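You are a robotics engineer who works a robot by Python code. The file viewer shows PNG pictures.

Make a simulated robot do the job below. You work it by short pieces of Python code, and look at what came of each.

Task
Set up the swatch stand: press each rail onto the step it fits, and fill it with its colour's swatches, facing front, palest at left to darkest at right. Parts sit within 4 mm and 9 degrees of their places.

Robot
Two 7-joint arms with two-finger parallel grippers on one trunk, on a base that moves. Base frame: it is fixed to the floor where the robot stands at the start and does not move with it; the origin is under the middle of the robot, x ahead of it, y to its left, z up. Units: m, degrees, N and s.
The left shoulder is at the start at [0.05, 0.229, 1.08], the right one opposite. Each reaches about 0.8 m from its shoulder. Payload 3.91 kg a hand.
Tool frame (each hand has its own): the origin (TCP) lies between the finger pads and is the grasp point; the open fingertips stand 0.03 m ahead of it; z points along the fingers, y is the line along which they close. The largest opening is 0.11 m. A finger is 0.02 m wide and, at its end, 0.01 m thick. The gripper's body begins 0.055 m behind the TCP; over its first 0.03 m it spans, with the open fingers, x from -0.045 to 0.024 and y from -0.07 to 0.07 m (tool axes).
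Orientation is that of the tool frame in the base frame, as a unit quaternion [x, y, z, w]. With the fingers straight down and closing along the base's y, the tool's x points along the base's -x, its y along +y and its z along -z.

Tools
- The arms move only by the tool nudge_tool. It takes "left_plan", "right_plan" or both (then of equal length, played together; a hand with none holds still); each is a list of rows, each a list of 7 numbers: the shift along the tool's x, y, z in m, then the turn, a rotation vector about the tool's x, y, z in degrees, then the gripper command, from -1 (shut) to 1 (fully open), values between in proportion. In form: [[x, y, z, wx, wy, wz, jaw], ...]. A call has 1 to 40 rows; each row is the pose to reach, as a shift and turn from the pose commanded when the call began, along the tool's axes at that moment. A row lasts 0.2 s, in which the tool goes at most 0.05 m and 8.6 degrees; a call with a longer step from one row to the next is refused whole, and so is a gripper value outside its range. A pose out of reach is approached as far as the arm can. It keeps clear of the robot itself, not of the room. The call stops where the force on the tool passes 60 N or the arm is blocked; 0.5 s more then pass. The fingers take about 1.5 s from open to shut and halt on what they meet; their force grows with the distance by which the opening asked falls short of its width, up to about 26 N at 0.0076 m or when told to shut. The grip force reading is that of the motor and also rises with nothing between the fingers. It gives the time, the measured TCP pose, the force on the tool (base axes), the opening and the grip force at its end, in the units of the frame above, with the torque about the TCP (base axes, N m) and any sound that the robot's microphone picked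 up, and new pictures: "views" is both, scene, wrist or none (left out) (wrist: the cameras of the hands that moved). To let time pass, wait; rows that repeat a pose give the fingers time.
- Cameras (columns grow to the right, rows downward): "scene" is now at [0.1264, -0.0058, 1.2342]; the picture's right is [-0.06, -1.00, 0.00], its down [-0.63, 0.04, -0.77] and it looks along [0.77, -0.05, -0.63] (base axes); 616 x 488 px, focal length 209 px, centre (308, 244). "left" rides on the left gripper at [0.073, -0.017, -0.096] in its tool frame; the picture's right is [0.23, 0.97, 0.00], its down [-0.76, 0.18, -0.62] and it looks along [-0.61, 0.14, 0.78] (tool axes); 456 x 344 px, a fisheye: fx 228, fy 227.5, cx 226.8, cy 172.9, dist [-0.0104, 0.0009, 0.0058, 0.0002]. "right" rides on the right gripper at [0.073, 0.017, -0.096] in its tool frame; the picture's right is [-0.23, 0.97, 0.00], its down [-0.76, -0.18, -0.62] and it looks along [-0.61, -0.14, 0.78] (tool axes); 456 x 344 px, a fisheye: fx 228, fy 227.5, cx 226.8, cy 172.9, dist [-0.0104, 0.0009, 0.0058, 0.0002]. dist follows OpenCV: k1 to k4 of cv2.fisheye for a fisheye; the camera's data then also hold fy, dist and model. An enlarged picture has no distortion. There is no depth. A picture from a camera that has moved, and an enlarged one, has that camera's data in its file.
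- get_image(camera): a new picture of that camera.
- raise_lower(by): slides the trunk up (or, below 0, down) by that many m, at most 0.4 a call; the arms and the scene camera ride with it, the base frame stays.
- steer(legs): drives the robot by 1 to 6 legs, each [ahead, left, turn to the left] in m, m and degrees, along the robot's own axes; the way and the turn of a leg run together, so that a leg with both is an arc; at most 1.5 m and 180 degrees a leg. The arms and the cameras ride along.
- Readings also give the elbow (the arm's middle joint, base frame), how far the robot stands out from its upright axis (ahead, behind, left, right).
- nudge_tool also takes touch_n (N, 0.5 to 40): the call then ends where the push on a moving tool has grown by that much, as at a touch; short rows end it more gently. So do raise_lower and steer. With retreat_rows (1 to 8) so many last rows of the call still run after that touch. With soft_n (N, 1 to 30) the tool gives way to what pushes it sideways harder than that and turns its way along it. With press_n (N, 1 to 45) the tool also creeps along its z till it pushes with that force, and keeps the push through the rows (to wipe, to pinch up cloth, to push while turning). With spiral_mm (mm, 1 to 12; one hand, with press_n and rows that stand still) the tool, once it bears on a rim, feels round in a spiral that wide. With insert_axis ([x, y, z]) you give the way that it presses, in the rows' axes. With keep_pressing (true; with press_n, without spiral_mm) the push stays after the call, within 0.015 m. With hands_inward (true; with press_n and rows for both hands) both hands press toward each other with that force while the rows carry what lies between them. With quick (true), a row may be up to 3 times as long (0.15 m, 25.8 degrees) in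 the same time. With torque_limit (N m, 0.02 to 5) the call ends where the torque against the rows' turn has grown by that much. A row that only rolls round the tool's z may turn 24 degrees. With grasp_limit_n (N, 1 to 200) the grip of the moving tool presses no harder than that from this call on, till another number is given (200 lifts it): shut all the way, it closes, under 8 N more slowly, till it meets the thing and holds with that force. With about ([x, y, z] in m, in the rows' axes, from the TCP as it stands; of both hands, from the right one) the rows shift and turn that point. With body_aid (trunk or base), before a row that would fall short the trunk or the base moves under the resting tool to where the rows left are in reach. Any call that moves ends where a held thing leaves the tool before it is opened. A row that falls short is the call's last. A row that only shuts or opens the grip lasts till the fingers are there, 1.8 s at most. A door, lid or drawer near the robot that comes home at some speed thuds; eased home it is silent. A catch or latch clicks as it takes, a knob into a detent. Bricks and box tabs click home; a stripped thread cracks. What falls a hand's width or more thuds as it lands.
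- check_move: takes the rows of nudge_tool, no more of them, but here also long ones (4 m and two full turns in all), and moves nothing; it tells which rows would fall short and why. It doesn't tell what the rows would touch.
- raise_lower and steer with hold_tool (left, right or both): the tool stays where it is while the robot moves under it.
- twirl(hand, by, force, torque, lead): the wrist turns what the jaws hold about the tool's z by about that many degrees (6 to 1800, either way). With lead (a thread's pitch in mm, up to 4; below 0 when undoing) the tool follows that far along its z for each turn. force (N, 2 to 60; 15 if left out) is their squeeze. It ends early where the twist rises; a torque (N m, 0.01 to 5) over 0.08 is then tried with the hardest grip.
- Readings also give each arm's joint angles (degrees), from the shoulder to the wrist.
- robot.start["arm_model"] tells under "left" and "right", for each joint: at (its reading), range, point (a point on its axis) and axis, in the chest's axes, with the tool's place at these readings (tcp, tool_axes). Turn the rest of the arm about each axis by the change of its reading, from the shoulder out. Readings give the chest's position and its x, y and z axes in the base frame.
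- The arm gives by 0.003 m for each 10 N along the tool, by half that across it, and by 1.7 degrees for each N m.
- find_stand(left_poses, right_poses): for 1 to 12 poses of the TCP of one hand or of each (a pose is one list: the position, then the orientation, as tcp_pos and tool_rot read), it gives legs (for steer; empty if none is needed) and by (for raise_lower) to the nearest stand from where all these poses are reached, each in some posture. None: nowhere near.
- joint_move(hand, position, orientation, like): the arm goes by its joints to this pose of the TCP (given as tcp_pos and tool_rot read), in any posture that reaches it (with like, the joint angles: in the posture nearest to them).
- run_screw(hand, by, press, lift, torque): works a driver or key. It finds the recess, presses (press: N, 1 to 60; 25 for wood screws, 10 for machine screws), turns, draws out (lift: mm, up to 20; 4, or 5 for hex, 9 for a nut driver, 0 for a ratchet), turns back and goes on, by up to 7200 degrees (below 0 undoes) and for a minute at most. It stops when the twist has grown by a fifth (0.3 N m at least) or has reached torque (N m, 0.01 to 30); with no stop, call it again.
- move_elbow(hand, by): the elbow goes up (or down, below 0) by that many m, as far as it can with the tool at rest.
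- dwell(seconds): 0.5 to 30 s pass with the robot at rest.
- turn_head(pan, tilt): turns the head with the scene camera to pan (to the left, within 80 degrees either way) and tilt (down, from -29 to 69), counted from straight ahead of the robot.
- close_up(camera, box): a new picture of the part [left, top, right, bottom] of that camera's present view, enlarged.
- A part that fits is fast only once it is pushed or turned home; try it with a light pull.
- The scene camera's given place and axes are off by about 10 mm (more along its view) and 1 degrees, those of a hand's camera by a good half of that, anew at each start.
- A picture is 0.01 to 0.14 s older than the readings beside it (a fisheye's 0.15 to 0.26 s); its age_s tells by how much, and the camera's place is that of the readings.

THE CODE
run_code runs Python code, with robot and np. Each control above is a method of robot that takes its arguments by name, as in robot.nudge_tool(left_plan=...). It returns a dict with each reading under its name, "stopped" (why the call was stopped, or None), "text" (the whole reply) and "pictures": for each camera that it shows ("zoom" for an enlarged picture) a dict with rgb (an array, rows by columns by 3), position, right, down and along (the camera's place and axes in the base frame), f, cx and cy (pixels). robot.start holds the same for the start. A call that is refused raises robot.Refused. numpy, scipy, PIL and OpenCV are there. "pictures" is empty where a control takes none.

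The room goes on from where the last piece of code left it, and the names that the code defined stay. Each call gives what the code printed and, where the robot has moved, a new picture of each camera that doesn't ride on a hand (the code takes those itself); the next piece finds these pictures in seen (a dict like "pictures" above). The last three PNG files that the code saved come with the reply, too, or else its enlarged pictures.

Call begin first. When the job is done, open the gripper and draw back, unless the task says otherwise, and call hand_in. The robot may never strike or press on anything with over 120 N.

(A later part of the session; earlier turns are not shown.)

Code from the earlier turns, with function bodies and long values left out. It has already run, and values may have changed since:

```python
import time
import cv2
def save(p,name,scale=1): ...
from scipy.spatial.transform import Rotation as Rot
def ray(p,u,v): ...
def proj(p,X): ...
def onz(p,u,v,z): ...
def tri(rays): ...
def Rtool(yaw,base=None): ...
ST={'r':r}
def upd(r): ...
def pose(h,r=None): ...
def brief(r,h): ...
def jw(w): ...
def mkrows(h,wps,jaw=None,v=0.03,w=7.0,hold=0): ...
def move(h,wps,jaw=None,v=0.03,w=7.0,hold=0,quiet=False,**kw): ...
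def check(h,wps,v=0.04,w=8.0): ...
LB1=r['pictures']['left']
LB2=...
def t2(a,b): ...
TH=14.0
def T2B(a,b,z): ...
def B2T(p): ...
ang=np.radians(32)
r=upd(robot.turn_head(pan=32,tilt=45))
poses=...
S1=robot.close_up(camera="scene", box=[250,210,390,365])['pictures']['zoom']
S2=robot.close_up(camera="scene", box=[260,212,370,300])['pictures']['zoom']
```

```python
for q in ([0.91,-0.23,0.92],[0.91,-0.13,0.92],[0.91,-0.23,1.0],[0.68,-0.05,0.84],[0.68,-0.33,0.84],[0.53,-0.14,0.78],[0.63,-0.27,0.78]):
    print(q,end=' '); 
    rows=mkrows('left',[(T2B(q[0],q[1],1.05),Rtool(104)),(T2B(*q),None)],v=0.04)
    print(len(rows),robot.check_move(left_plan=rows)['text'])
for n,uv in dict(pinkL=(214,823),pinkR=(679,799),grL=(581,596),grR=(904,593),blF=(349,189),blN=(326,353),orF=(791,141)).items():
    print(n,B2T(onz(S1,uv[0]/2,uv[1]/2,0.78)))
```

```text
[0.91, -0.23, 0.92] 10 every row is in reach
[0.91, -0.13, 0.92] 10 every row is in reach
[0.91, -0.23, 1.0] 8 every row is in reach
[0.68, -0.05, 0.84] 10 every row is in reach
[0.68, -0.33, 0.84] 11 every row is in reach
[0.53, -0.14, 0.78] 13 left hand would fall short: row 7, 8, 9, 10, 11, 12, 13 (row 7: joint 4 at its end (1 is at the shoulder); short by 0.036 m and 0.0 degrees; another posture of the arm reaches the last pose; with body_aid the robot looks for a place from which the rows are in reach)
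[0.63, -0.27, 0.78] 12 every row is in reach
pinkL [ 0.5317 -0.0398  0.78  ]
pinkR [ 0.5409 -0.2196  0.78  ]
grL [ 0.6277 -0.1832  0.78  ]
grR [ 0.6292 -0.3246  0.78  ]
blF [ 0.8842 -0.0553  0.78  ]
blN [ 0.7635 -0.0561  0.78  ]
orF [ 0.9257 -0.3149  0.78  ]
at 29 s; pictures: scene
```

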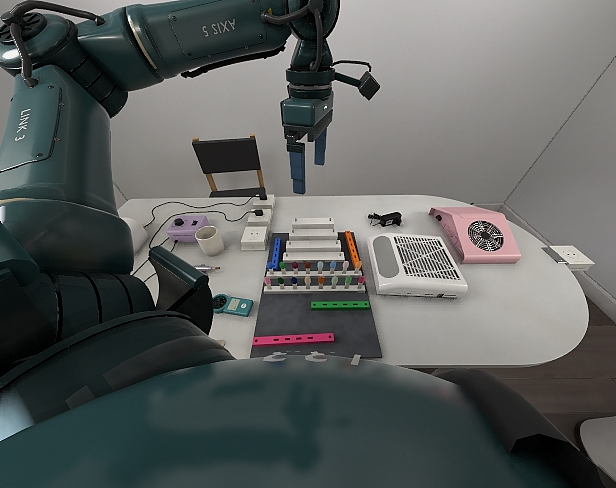

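```python
CAMSZ={'left':(456,344),'right':(456,344),'scene':(616,488)}
def zoomat(cam,full,X,zf):
    W,H=CAMSZ[cam]; u,v=proj(full,X); w,h=W/zf,H/zf
    u=np.clip(u,w/2,W-w/2); v=np.clip(v,h/2,H-h/2)
    return robot.close_up(camera=cam,box=[float(u-w/2),float(v-h/2),float(u+w/2),float(v+h/2)])['pictures']['zoom']
def shot(cam): return robot.get_image(camera=cam)['pictures'][cam]
r=move('left',[(T2B(0.74,-0.18,0.98),Rtool(104))],hold=2)
F=shot('left'); save(F,'a.png',2)
t=time.time(); Z=zoomat('left',F,T2B(0.8,-0.18,0.8),2.5); print(time.time()-t); save(Z,'b.png',2); print({k:v for k,v in Z.items() if k!='rgb'},Z['rgb'].shape); print({k:v for k,v in F.items() if k!='rgb'})
```

```text
left t 30.8 stop None p [0.7594 0.0049 0.9789] q [ 0.789 -0.615 -0.001  0.   ] F [-0.3, 0.5, -0.4] T [-0.02, -0.03, 0.01] open 0.1099 grip 0.1 J [110.0, 51.7, -114.3, 104.8, -80.2, 79.1, -8.2]
0.8835959434509277
{'position': array([ 0.7932, -0.0614,  1.0735]), 'right': array([-0.8887, -0.4584,  0.0005]), 'down': array([-0.358 ,  0.6949,  0.6236]), 'along': array([-0.2862,  0.5541, -0.7817]), 'f': 387.7, 'cx': 367.1, 'cy': 480.7, 'age_s': 0.197} (456, 456, 3)
{'position': array([ 0.7932, -0.0614,  1.0735]), 'right': array([-0.8887, -0.4584,  0.0005]), 'down': array([-0.358 ,  0.6949,  0.6236]), 'along': array([-0.2862,  0.5541, -0.7817]), 'f': 228.0, 'cx': 226.8, 'cy': 172.9, 'fy': 227.5, 'dist': array([-0.0104,  0.0009,  0.0058,  0.0002]), 'model': 'fisheye', 'age_s': 0.197}
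at 31 s; pictures: scene, a.png, b.png
```

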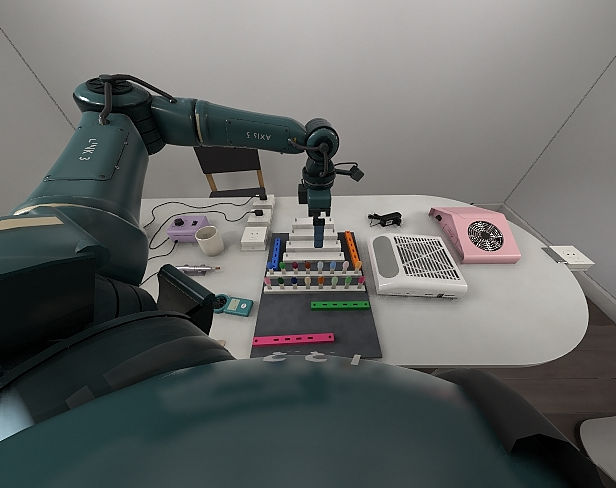

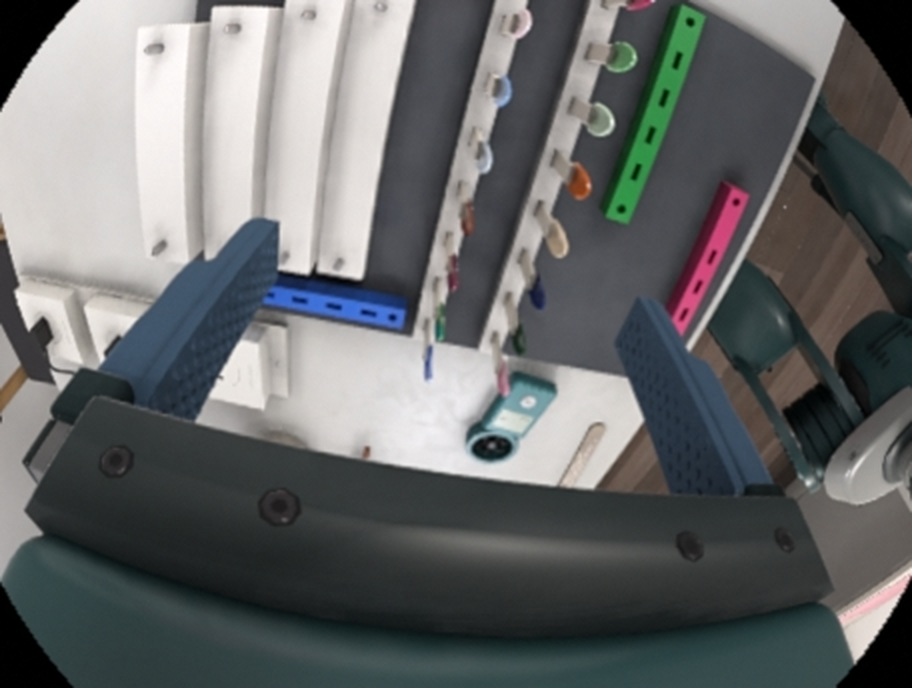

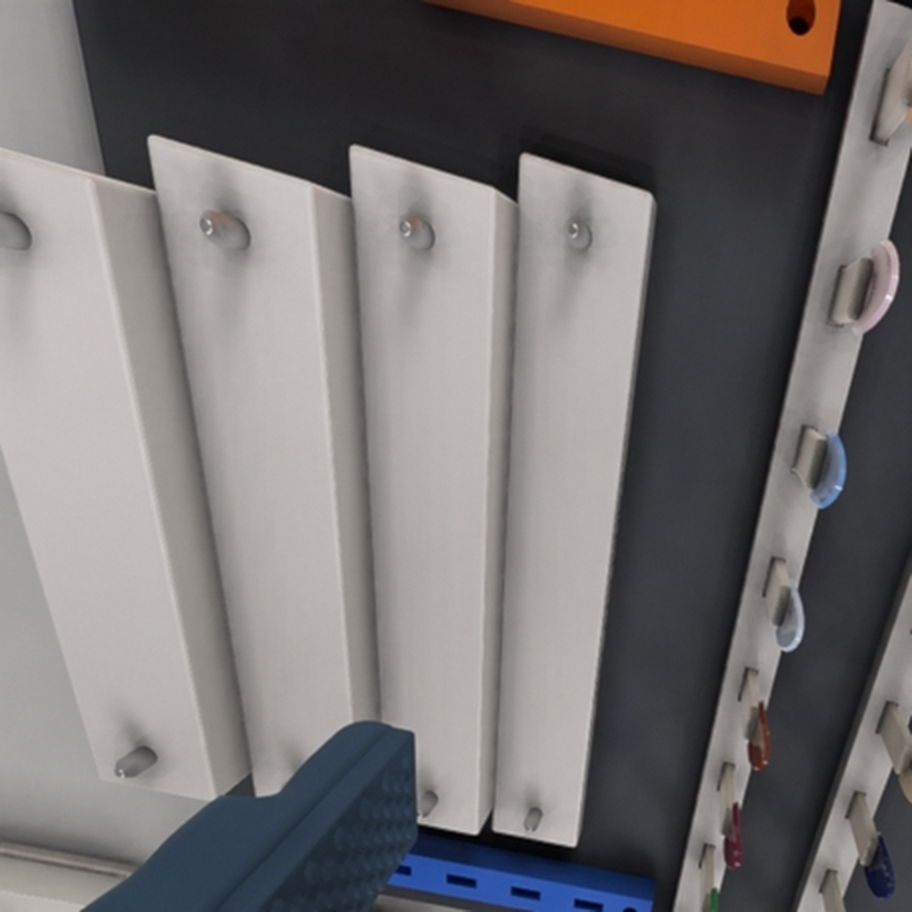

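```python
RAIL0={'pink':([0.5317,-0.0398],[0.5409,-0.2196]),'green':([0.6277,-0.1832],[0.6292,-0.3246]),'blue':([0.8842,-0.0553],[0.7635,-0.0561]),'orange':([0.9257,-0.3149],[0.766,-0.3249])}
def visible(F,X,m=12):
    u,v=proj(F,X); return m<u<456-m and m<v<235 and np.hypot(u-227,v-173)<245
VIEWS=[]
def collect(h='left',extra=()):
    F=shot(h); V={'F':F,'pose':pose(h),'Z':{},'h':h}
    tg={}
    for n,(A,B) in RAIL0.items():
        A=np.array(A);B=np.array(B)
        tg[n+'0']=T2B(*(A*0.78+B*0.22),0.78); tg[n+'1']=T2B(*(A*0.22+B*0.78),0.78)
    tg['pegL']=T2B(0.86,-0.11,0.82); tg['pegR']=T2B(0.86,-0.26,0.82)
    for n,X in tg.items():
        if visible(F,X):
            d=np.linalg.norm(X-F['position']); size=0.10 if not n.startswith('peg') else 0.17
            zf=np.clip(344/(228*size/d),1.5,6)
            V['Z'][n]=zoomat(h,F,X,zf)
    VIEWS.append(V); print(len(VIEWS)-1,list(V['Z']))
    return V
V=collect()
def montage(ims,name,cols=3,scale=1):
    ims=[i['rgb'] if isinstance(i,dict) else i for i in ims]
    H=max(i.shape[0] for i in ims);W=max(i.shape[1] for i in ims); rows=(len(ims)+cols-1)//cols
    M=np.zeros((rows*H,cols*W,3),np.uint8)
    for k,i in enumerate(ims): M[k//cols*H:k//cols*H+i.shape[0],k%cols*W:k%cols*W+i.shape[1]]=i
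    save(M,name,scale)
montage(list(V['Z'].values()),'a.png')
```

```text
0 ['pink0', 'pink1', 'green0', 'green1', 'blue0', 'blue1', 'pegL']
at 31 s; pictures: a.png
```

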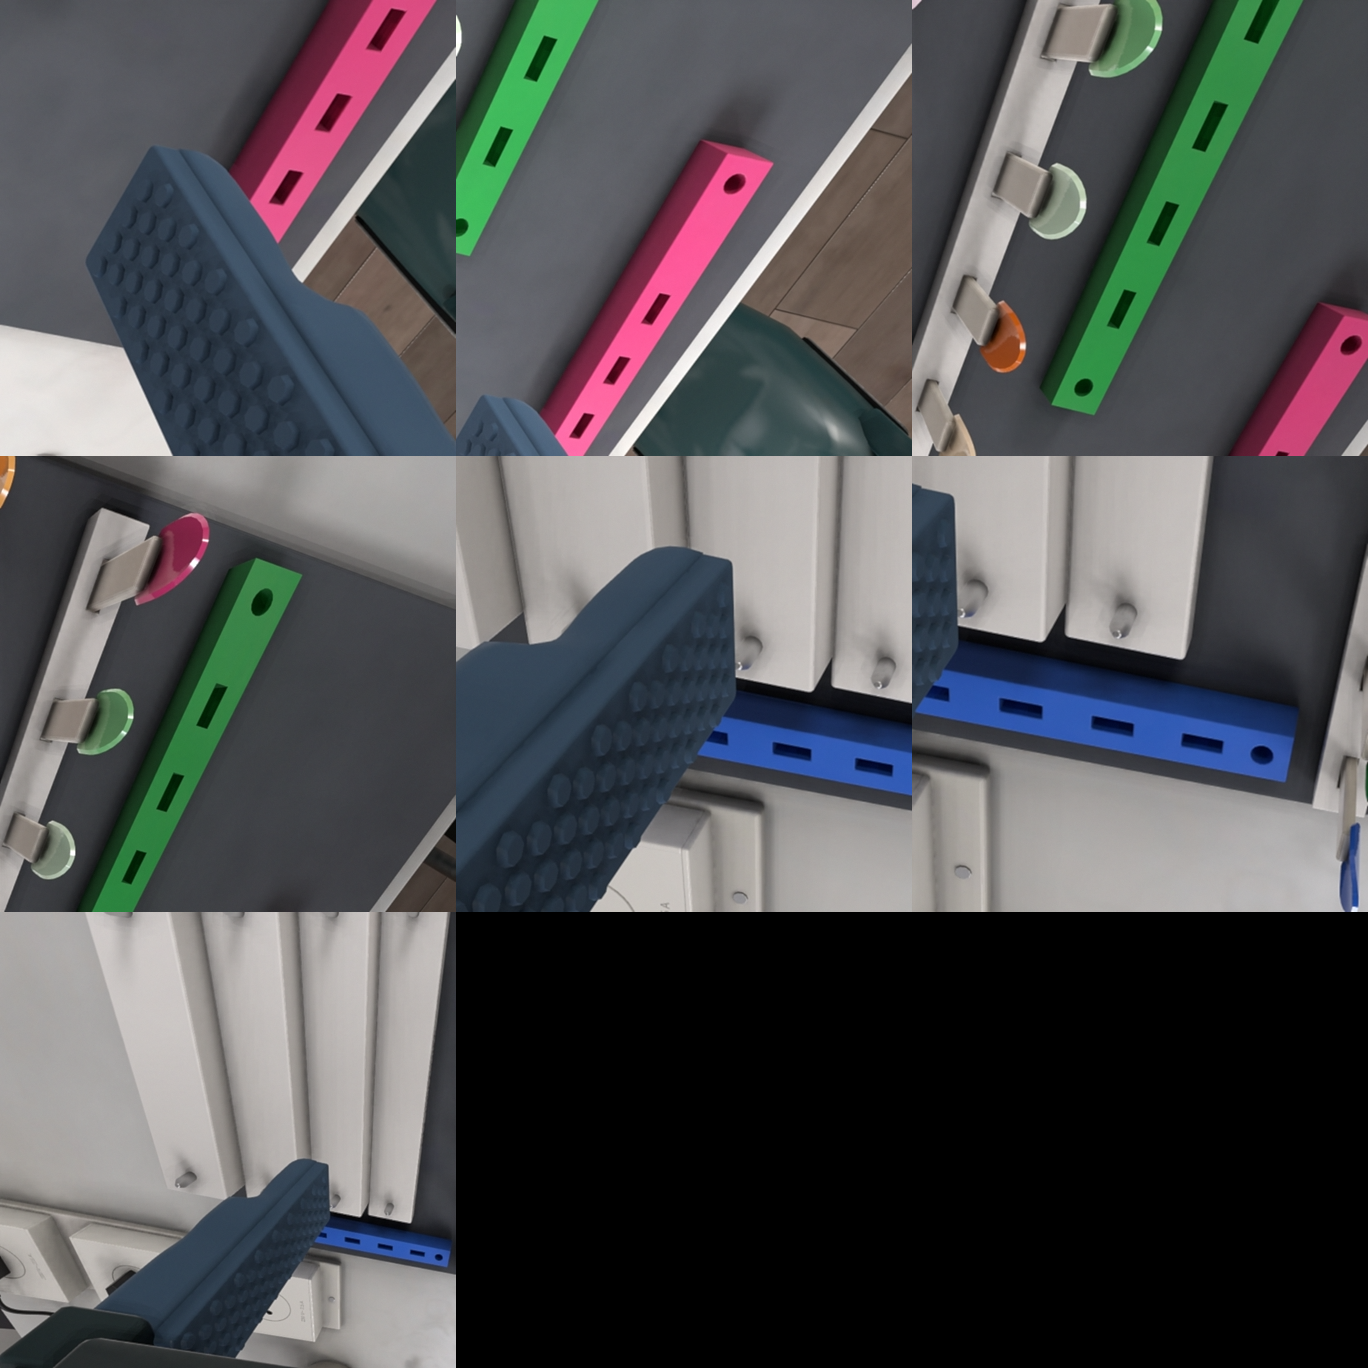

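```python
def Rt_(yaw,ta=0,tb=0):
    # tilt fingers toward +a by ta, toward +b by tb
    A=T2B(1,0,0);B=T2B(0,1,0)
    return Rot.from_rotvec(-B*np.radians(ta))*Rot.from_rotvec(A*np.radians(tb))*Rtool(yaw)
def trymove(h,wps,**kw):
    c=robot.check_move(**{h+'_plan':mkrows(h,wps,None,kw.get('v',0.03),kw.get('w',7.0))})
    if 'every row' not in c['text']: print('SKIP',c['text']); return None
    return move(h,wps,**kw)
for a,b,z,yaw,ta,tb in [(0.84,-0.29,0.98,104,0,0),(0.66,-0.28,0.97,104,0,0),(0.72,-0.26,0.97,60,0,0),(0.84,-0.29,0.98,14,0,0),(0.84,-0.10,0.98,14,0,0),(0.68,-0.20,0.97,14,0,0),(0.76,-0.18,0.97,14,20,0)]:
    if trymove('left',[(T2B(a,b,z),Rt_(yaw,ta,tb))],hold=2,quiet=True): collect()
montage([v['F'] for v in VIEWS[1:]],'a.png')
```

```text
1 ['pink0', 'pink1', 'green0', 'green1', 'blue0', 'blue1', 'orange0', 'orange1', 'pegL', 'pegR']
2 ['pink0', 'pink1', 'green0', 'green1', 'blue0', 'blue1', 'orange0', 'orange1', 'pegL', 'pegR']
3 ['pink0', 'pink1', 'green0', 'green1', 'blue0', 'blue1', 'orange0', 'orange1', 'pegL', 'pegR']
4 ['blue0', 'blue1', 'orange0', 'orange1', 'pegL', 'pegR']
5 ['blue0', 'blue1', 'orange0', 'orange1', 'pegL', 'pegR']
6 ['green0', 'green1', 'blue0', 'blue1', 'orange0', 'orange1', 'pegL', 'pegR']
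7 ['blue0', 'blue1', 'orange0', 'orange1', 'pegL', 'pegR']
at 43 s; pictures: scene, a.png
```

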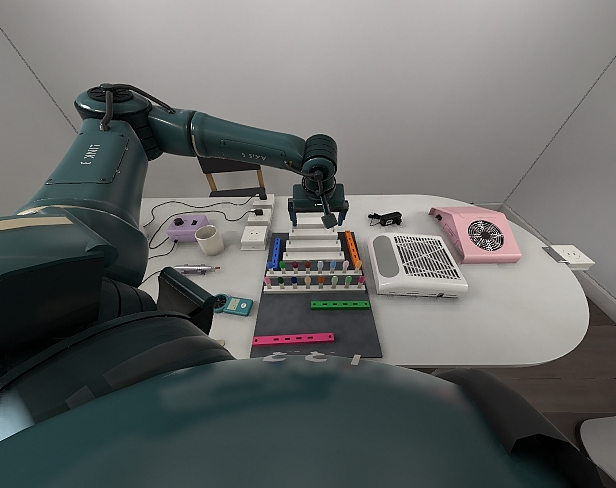

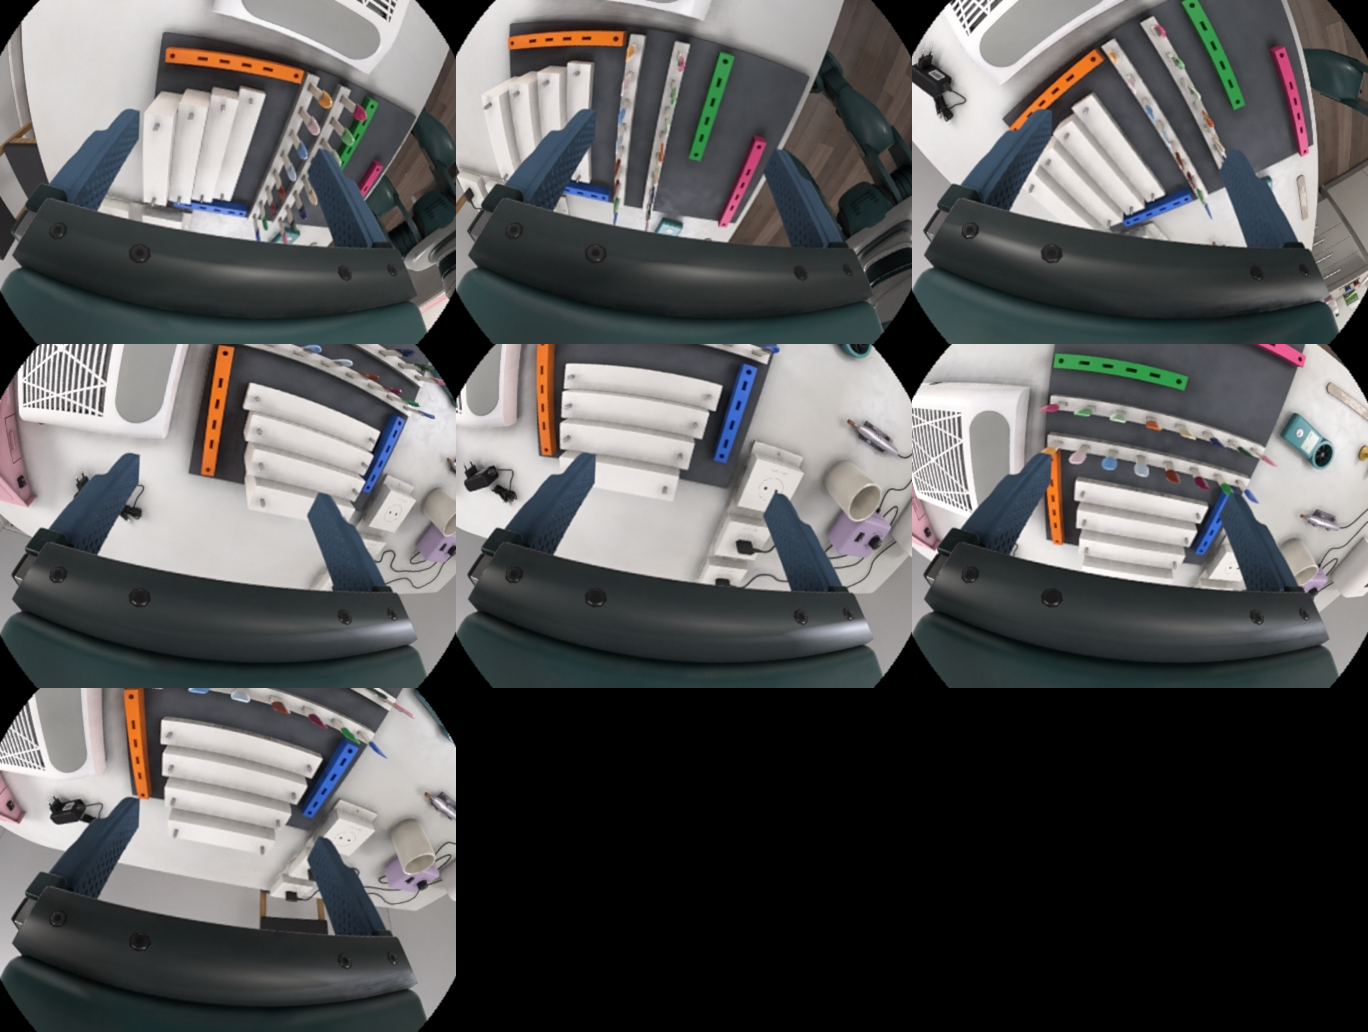

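```python
n0=len(VIEWS)
for a,b,z,yaw,ta,tb in [(0.84,-0.10,0.98,104,0,0),(0.82,-0.18,0.98,104,0,22),(0.80,-0.22,0.98,104,0,-20),(0.80,-0.26,0.98,150,0,0),(0.82,-0.28,0.98,194,0,0),(0.80,-0.10,0.98,194,0,0),(0.64,-0.20,0.97,194,0,0),(0.80,-0.14,0.98,240,0,0),(0.80,-0.18,0.98,280,0,0)]:
    if trymove('left',[(T2B(a,b,z),Rt_(yaw,ta,tb))],hold=2,quiet=True): collect()
montage([v['F'] for v in VIEWS[n0:]],'a.png')
brief(ST['r'],'left')
```

```text
8 ['pink0', 'pink1', 'green0', 'blue0', 'blue1', 'pegL']
9 ['pink0', 'pink1', 'green0', 'blue0', 'blue1', 'pegL']
10 ['pink0', 'pink1', 'green0', 'green1', 'blue0', 'blue1', 'orange0', 'orange1', 'pegL', 'pegR']
11 ['pink0', 'pink1', 'green0', 'green1', 'blue0', 'blue1', 'orange1', 'pegL', 'pegR']
12 ['pink0', 'pink1', 'green0', 'green1', 'blue0', 'blue1', 'orange0', 'orange1', 'pegL', 'pegR']
13 ['pink0', 'pink1', 'green0', 'green1', 'blue0', 'blue1', 'orange0', 'orange1', 'pegL', 'pegR']
14 ['pink0', 'pink1', 'green0', 'green1']
15 ['pink0', 'pink1', 'green0', 'green1', 'blue1', 'orange0', 'orange1', 'pegL', 'pegR']
16 ['pink1', 'green0', 'green1', 'orange0', 'orange1', 'pegL', 'pegR']
left t 61.5 stop None p [0.8189 0.0188 0.9804] q [0.644 0.765 0.    0.001] F [-0.3, -0.3, -0.4] T [0.0, -0.04, 0.01] open 0.1099 grip 0.0 J [109.9, 47.9, -117.4, 90.5, -76.6, 77.9, 155.8]
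at 61 s; pictures: scene, a.png
```

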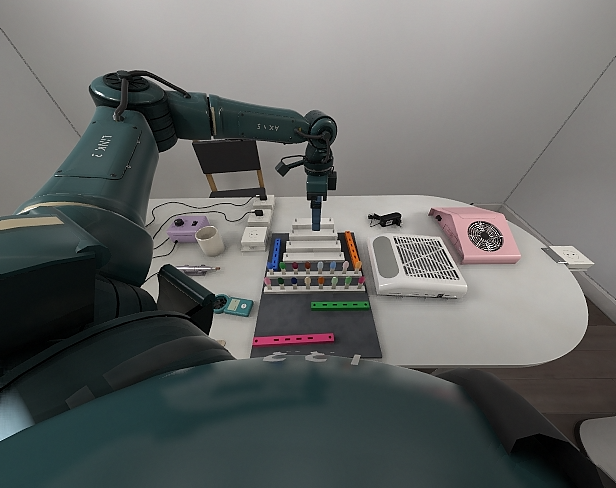

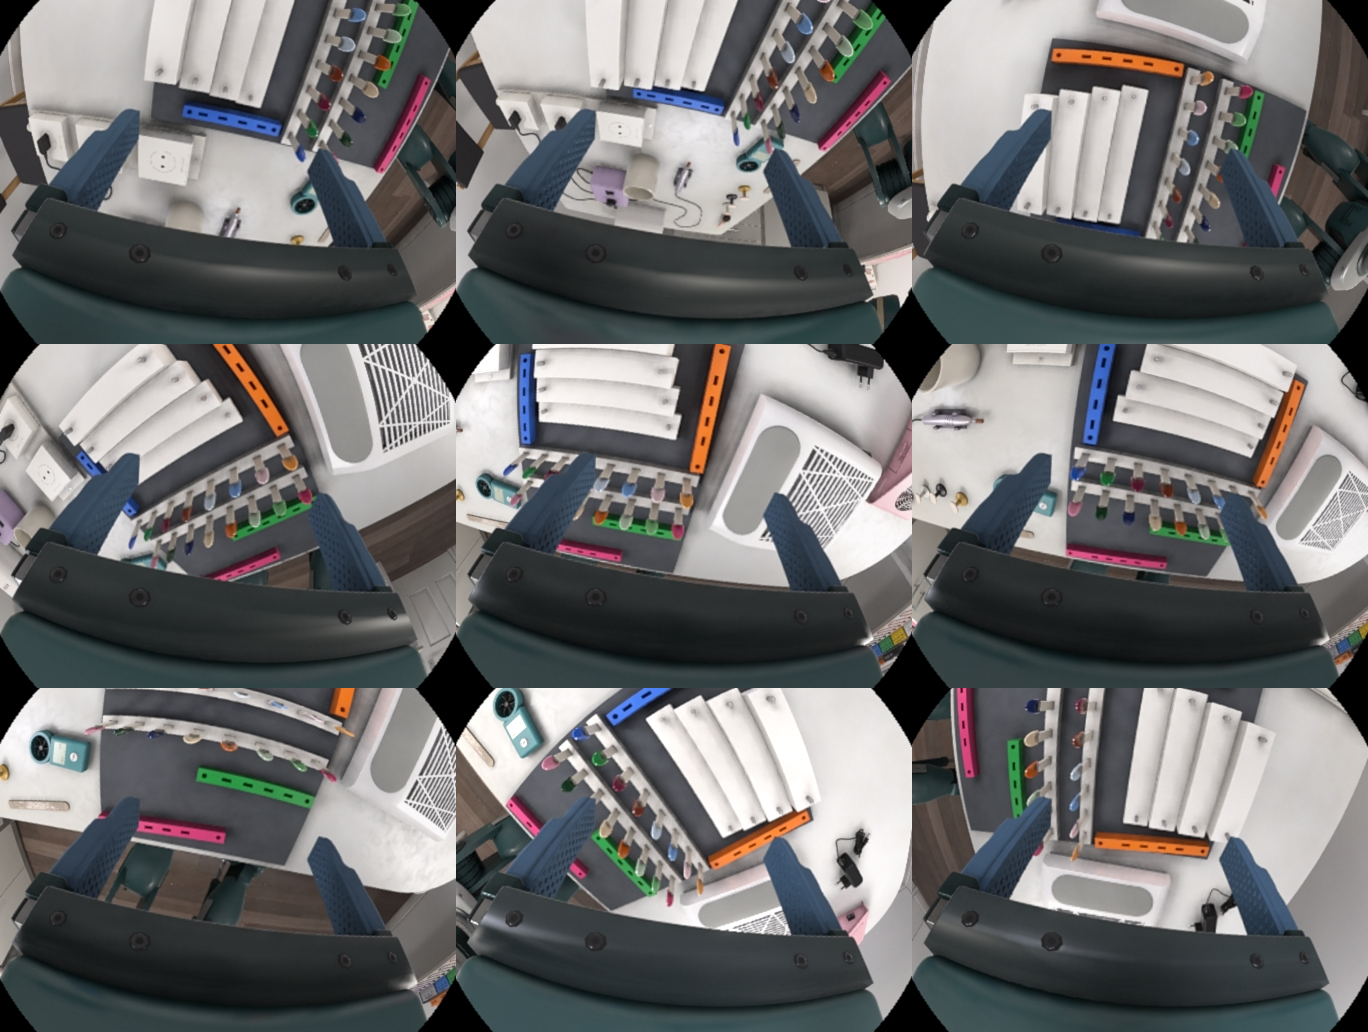

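```python
from scipy import ndimage as ndi
from scipy.optimize import least_squares
def rectify(p,O,ex,ey,w,h,res):
    xs=(np.arange(int(w/res))+0.5)*res-w/2; ys=(np.arange(int(h/res))+0.5)*res-h/2
    X,Y=np.meshgrid(xs,ys); P=O+X[...,None]*ex+Y[...,None]*ey
    uv=proj(p,P.reshape(-1,3)).reshape(len(ys),len(xs),2).astype(np.float32)
    im=cv2.remap(p['rgb'],uv[...,0]+PIXOFF,uv[...,1]+PIXOFF,cv2.INTER_LINEAR,borderValue=(0,0,0))
    return im,P
PIXOFF=0.0
HUE={'pink':(155,176),'green':(50,80),'blue':(103,120),'orange':(5,20)}
def blobs(p,n,O,ex,ey,w=0.24,h=0.05,res=0.0002):
    im,P=rectify(p,O,ex,ey,w,h,res)
    hsv=cv2.cvtColor(im,cv2.COLOR_RGB2HSV); lo,hi=HUE[n]
    m=(hsv[...,0]>=lo)&(hsv[...,0]<=hi)&(hsv[...,1]>110)&(hsv[...,2]>50)
    if m.sum()<2000: return [],im
    Vv=im.max(2).astype(float); top=np.percentile(Vv[m],70)
    mt=m&(Vv>0.80*top)
    lab,k=ndi.label(ndi.binary_fill_holes(mt)&~mt); out=[]
    for i in range(1,k+1):
        b=lab==i; A=b.sum()*res*res*1e6
        if not 20<A<85: continue
        ring=ndi.binary_dilation(b,iterations=6)&~ndi.binary_dilation(b,iterations=3)
        if (mt&ring).sum()<0.97*ring.sum(): continue
        pts=P[b]; c=pts.mean(0); q=np.stack([(pts-c)@ex,(pts-c)@ey],1); ev,evec=np.linalg.eigh(np.cov(q.T))
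        el=np.sqrt(ev[1]/ev[0])
        if el<1.25: out.append(('h',c,A,4*np.sqrt(ev)*1e3))
        elif 2.0<el<3.6: out.append(('s',c,A,np.sqrt(12*ev)*1e3))
    return out,im
FE={}
for n,(A,B) in RAIL0.items():
    A=T2B(*A,0.78);B=T2B(*B,0.78);e=(B-A)/np.linalg.norm(B-A);M=(A+B)/2
    FE[n]=np.array([A]+[M+e*0.0272*k for k in (-1.5,-.5,.5,1.5)]+[B])
def detect(p,n,tol=0.012):
    f=FE[n]; e=f[5]-f[0]; e/=np.linalg.norm(e); ey=np.cross([0,0,1],e)
    out,im=blobs(p,n,f.mean(0),e,ey); res=[]
    for t,c,A,dim in out:
        idx=[0,5] if t=='h' else [1,2,3,4]
        d=[np.linalg.norm(f[i]-c) for i in idx]; j=idx[int(np.argmin(d))]
        if min(d)<tol: res.append((j,c,dim))
    return res,im
OBS=[];dims={'h':[],'s':[]}
for vi,V in enumerate(VIEWS):
    for key,Z in V['Z'].items():
        if key.startswith('peg'): continue
        n=key[:-1]; res,im=detect(Z,n)
        for j,c,dim in res:
            o=np.array(Z['position']); d=c-o; d/=np.linalg.norm(d)
            Rc=np.stack([Z['right'],Z['down'],Z['along']],1)
            OBS.append((vi,n,j,np.linalg.solve(Rc,d),c-FE[n][j])); dims['h' if j in(0,5) else 's'].append(dim)
print(len(OBS),np.median(dims['h'],0),np.median(dims['s'],0))
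for vi in range(len(VIEWS)):
    e=np.array([o[4] for o in OBS if o[0]==vi]); print(vi,len(e),e.mean(0)*1e3 if len(e) else '',e.std(0)*1e3 if len(e) else '')
```

```text
35 [7.338  7.4874] [ 5.1647 13.3195]
0 0  
1 0  
2 0  
3 0  
4 0  
5 0  
6 0  
7 0  
8 0  
9 0  
10 0  
11 3 [-9.8432  5.2387 -0.    ] [0.9085 0.5111 0.    ]
12 5 [-7.7881  8.6174 -0.    ] [0.9112 0.6583 0.    ]
13 8 [-5.7819  3.1143 -0.    ] [1.701  1.3975 0.    ]
14 6 [-8.0291  6.0268 -0.    ] [0.1477 1.6226 0.    ]
15 12 [-5.6193  8.3555 -0.    ] [2.6034 1.4014 0.    ]
16 1 [ -2.1141 -11.0186  -0.    ] [0. 0. 0.]
at 61 s; pictures: none, as the robot has not moved
```

```python
ims=[]
for vi,key in [(0,'green0'),(1,'orange0'),(2,'green1'),(2,'pink1'),(4,'orange1'),(5,'blue0'),(6,'green0'),(8,'blue1'),(14,'green0')]:
    n=key[:-1]; f=FE[n]; e=f[5]-f[0]; e/=np.linalg.norm(e)
    out,im=blobs(VIEWS[vi]['Z'][key],n,f.mean(0),e,np.cross([0,0,1],e),h=0.07,res=0.0003); ims.append(im); print(vi,key,[(o[0],B2T(o[1])[:2]) for o in out])
montage(ims,'a.png',cols=2)
```

```text
0 green0 [('h', array([ 0.6134, -0.1717])), ('s', array([ 0.6137, -0.2014])), ('s', array([ 0.6139, -0.2301])), ('s', array([ 0.6141, -0.2585]))]
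1 orange0 [('h', array([ 0.917 , -0.3043])), ('s', array([ 0.8774, -0.3071])), ('s', array([ 0.8489, -0.3091]))]
2 green1 [('h', array([ 0.6148, -0.3158])), ('s', array([ 0.6144, -0.2573])), ('s', array([ 0.6146, -0.2861]))]
2 pink1 [('h', array([ 0.5235, -0.2075])), ('s', array([ 0.5176, -0.0985])), ('s', array([ 0.5192, -0.1277])), ('s', array([ 0.5207, -0.1568]))]
4 orange1 [('h', array([ 0.7517, -0.3092])), ('s', array([ 0.8197, -0.3044])), ('s', array([ 0.7912, -0.3064]))]
5 blue0 [('h', array([ 0.878 , -0.0361])), ('s', array([ 0.8586, -0.0364])), ('s', array([ 0.8299, -0.0369])), ('s', array([ 0.8013, -0.0372]))]
6 green0 [('h', array([ 0.6157, -0.1667])), ('s', array([ 0.6159, -0.2247])), ('s', array([ 0.6161, -0.2531])), ('s', array([ 0.6158, -0.1961]))]
8 blue1 [('h', array([ 0.7538, -0.042 ])), ('s', array([ 0.8308, -0.0417])), ('s', array([ 0.8021, -0.0418])), ('s', array([ 0.7733, -0.042 ]))]
14 green0 [('h', array([ 0.6223, -0.1729])), ('s', array([ 0.6222, -0.2598])), ('s', array([ 0.6222, -0.2311])), ('s', array([ 0.6222, -0.2024]))]
at 61 s; pictures: a.png
```

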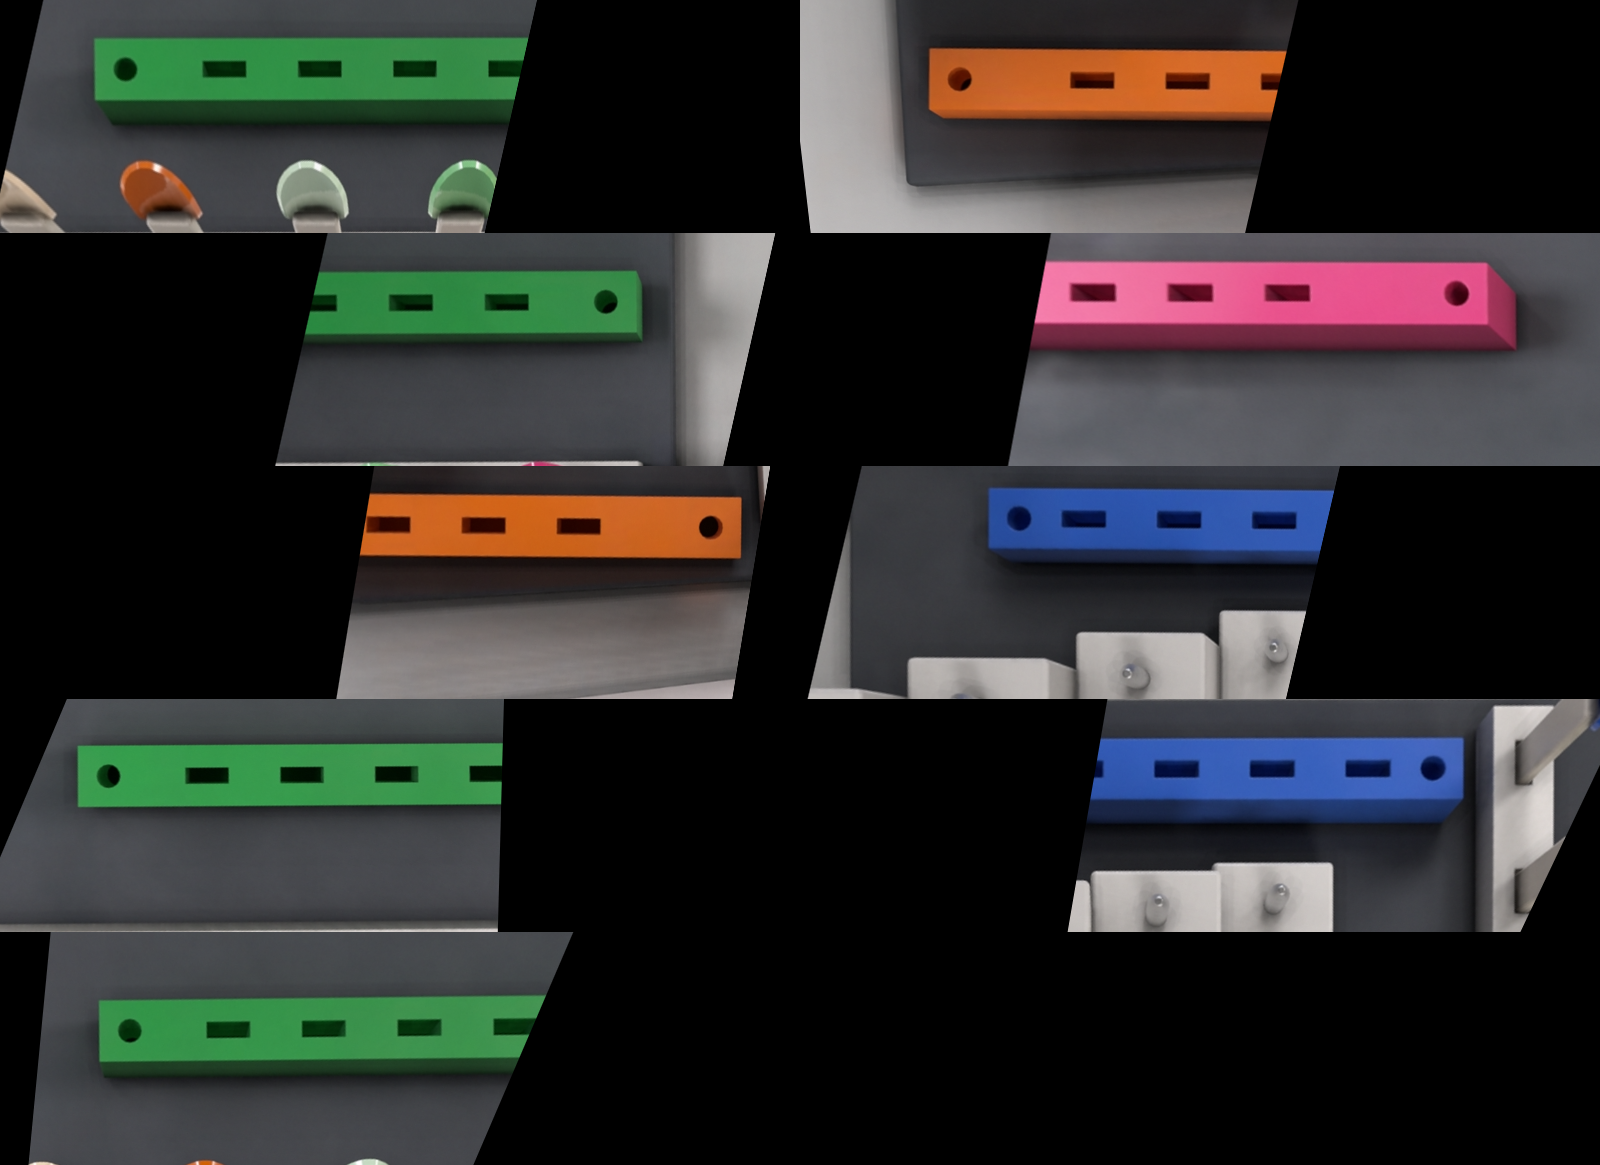

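```python
RAIL0={'pink':([0.517,-0.023],[0.527,-0.207]),'green':([0.617,-0.171],[0.618,-0.315]),'blue':([0.878,-0.040],[0.755,-0.042]),'orange':([0.917,-0.302],[0.754,-0.312])}
for n,(A,B) in RAIL0.items():
    A=T2B(*A,0.78);B=T2B(*B,0.78);e=(B-A)/np.linalg.norm(B-A);M=(A+B)/2
    FE[n]=np.array([A]+[M+e*0.0285*k for k in (-1.5,-.5,.5,1.5)]+[B])
def camR(p):
    M=np.stack([p['right'],p['down'],p['along']],1); U,_,Vt=np.linalg.svd(M); return U@Vt
OBS=[]
for vi,V in enumerate(VIEWS):
    for key,Z in V['Z'].items():
        if key.startswith('peg'): continue
        n=key[:-1]; res,im=detect(Z,n,0.013)
        for j,c,dim in res:
            o=np.array(Z['position']); d=c-o; d/=np.linalg.norm(d)
            dc=np.linalg.solve(np.stack([Z['right'],Z['down'],Z['along']],1),d); dc/=np.linalg.norm(dc)
            OBS.append((vi,n,j,dc,c-FE[n][j]))
print(len(OBS),[sum(o[0]==vi for o in OBS) for vi in range(len(VIEWS))])
names=list(FE); NV=len(VIEWS)
vi_=np.array([o[0] for o in OBS]); fi_=np.array([names.index(o[1])*6+o[2] for o in OBS]); dc_=np.array([o[3] for o in OBS])
CP=np.array([V['F']['position'] for V in VIEWS]); CR=np.array([camR(V['F']) for V in VIEWS])
def resid(x,pv=True,sig=0.0006):
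    dr,dt,k=x[:3],x[3:6],x[6]; X=x[7:79].reshape(24,3); PV=x[79:].reshape(NV,6)
    R=Rot.from_rotvec(PV[:,:3]).as_matrix()@CR@Rot.from_rotvec(dr).as_matrix(); C=CP+CR@dt+PV[:,3:]
    d=np.einsum('nji,nj->ni',R[vi_],X[fi_]-C[vi_]); d/=np.linalg.norm(d,axis=1)[:,None]
    th=np.arccos(dc_[:,2]); s=np.sin(th*(1+k))/np.sin(th); dd=np.stack([dc_[:,0]*s,dc_[:,1]*s,np.cos(th*(1+k))],1)
    e=(d-dd)/sig
    pr=np.concatenate([(PV[:,:3]/(0.0015 if pv else 1e-6)).ravel(),(PV[:,3:]/(0.0004 if pv else 1e-6)).ravel(),dr/0.02,dt/0.01,[k/KS]])
    return np.concatenate([e.ravel(),pr])
x0=np.concatenate([np.zeros(7),np.concatenate([FE[n] for n in names]).ravel(),np.zeros(NV*6)])
for KS in (1e-6,0.02):
  for pv in (False,True):
    s=least_squares(resid,x0,args=(pv,),loss='soft_l1',x_scale=0.001)
    e=resid(s.x,pv)[:len(OBS)*3].reshape(-1,3)*0.0006
    print(KS,pv,'rms mrad',np.sqrt((e**2).sum(1).mean())*1e3,'med',np.median(np.linalg.norm(e,axis=1))*1e3,'dr',np.degrees(s.x[:3]),'dt',s.x[3:6]*1e3,'k',s.x[6],'z',s.x[7:79].reshape(24,3)[:,2].mean())
print(B2T(s.x[7:79].reshape(24,3)))
PV=s.x[79:].reshape(NV,6); print(np.c_[np.degrees(PV[:,:3]),PV[:,3:]*1e3])
```

```text
348 [21, 22, 29, 33, 17, 16, 20, 18, 21, 20, 13, 18, 23, 25, 12, 24, 16]
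1e-06 False rms mrad 2.769654594396115 med 2.094815404730801 dr [ 0.4908 -0.599  -0.1403] dt [-0.498  -0.1906  8.9595] k 2.899759212120737e-09 z 0.7769447199683696
1e-06 True rms mrad 0.18927490634543284 med 0.13796720280529395 dr [ 0.5673 -0.5803 -0.1184] dt [-0.7254  0.4673  9.1376] k -4.733336085286821e-11 z 0.7772827509569797
0.02 False rms mrad 2.7736660218673284 med 2.073407574191389 dr [ 0.4848 -0.6    -0.1397] dt [-0.4989 -0.2684 10.026 ] k 0.0025847959468543076 z 0.7770048712439072
0.02 True rms mrad 0.18929186781464025 med 0.13790181909233043 dr [ 0.5676 -0.5801 -0.1184] dt [-0.7257  0.4703  9.1234] k -4.431350321822036e-05 z 0.7772894706000804
[[ 0.5239 -0.0238  0.7773]
 [ 0.5261 -0.0728  0.7772]
 [ 0.5273 -0.1008  0.7772]
 [ 0.5286 -0.1288  0.7773]
 [ 0.5299 -0.1569  0.7773]
 [ 0.5321 -0.2058  0.7773]
 [ 0.6201 -0.1692  0.7775]
 [ 0.6201 -0.1982  0.7775]
 [ 0.6201 -0.2262  0.7775]
 [ 0.6201 -0.2543  0.7776]
 [ 0.6201 -0.2823  0.7775]
 [ 0.6201 -0.3113  0.7777]
 [ 0.8811 -0.04    0.7772]
 [ 0.862  -0.0401  0.7772]
 [ 0.834  -0.0401  0.7771]
 [ 0.8059 -0.0401  0.7771]
 [ 0.7779 -0.0402  0.7771]
 [ 0.7589 -0.0401  0.7771]
 [ 0.9184 -0.3016  0.7772]
 [ 0.8794 -0.3043  0.7771]
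 [ 0.8514 -0.3061  0.7772]
 [ 0.8234 -0.308   0.7772]
 [ 0.7954 -0.3099  0.7773]
 [ 0.7564 -0.3125  0.7773]]
[[ 0.0089 -0.1114 -0.0209  0.3793 -0.1843  0.9167]
 [-0.024   0.0908 -0.0071 -0.0678 -0.0084 -0.6574]
 [ 0.0374 -0.1283  0.0354  0.357   1.2389 -0.7652]
 [-0.0315  0.0057  0.0376  0.0101 -0.275  -0.2032]
 [-0.0479 -0.0789  0.0173  0.397  -0.2885  0.1134]
 [ 0.1393 -0.0106 -0.3581 -0.1043  0.5537  0.2663]
 [-0.0011 -0.019   0.0329  0.0487  0.8411  0.1206]
 [ 0.0481  0.0536  0.0201 -0.1346  0.1586  0.3297]
 [-0.017   0.1275 -0.1624 -0.2659  0.0336 -0.6033]
 [-0.0303 -0.0641  0.071  -0.107  -0.2415  0.1959]
 [-0.1903  0.0229 -0.0227 -0.6047 -0.8971 -0.8458]
 [ 0.0601  0.0931  0.1071  0.1883  0.0801  0.74  ]
 [-0.0091 -0.0014 -0.0577  1.3652 -0.1827  0.667 ]
 [ 0.0072 -0.0953  0.0022 -0.0279  0.3165 -0.2507]
 [ 0.1549  0.0236  0.0271  0.0236  0.2914  0.0243]
 [-0.1349 -0.0201 -0.1257 -0.3077 -0.4085  0.0904]
 [-0.0138  0.0734  0.0369 -0.289  -0.1605 -0.3558]]
at 61 s; pictures: none, as the robot has not moved
```

```python
KS=1e-6
s=least_squares(resid,x0,args=(True,),loss='soft_l1',x_scale=0.001)
CAL={'left':(s.x[:3].copy(),s.x[3:6].copy())}
XF=s.x[7:79].reshape(24,3); PV=s.x[79:].reshape(NV,6)
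for i,n in enumerate(names): FE[n]=XF[i*6:i*6+6].copy()
def corr(p,cam='left',pv=None):
    q=dict(p); R=camR(p); dr,dt=CAL[cam]
    C=np.array(p['position'])+R@dt; R=R@Rot.from_rotvec(dr).as_matrix()
    if pv is not None: R=Rot.from_rotvec(pv[:3]).as_matrix()@R; C=C+pv[3:]
    q.update(position=C,right=R[:,0],down=R[:,1],along=R[:,2]); return q
def VZ(vi,key): return corr(VIEWS[vi]['Z'][key] if key!='F' else VIEWS[vi]['F'],'left',PV[vi])
montage([VZ(1,'pegR'),VZ(4,'pegR'),VZ(5,'pegL'),VZ(13,'pegL')],'a.png',cols=2,scale=1.6)
montage([VZ(6,'pegR'),VZ(6,'pegL'),VZ(8,'pegL'),VZ(16,'pegR')],'b.png',cols=2,scale=1.6)
```

```text
at 61 s; pictures: a.png, b.png
```

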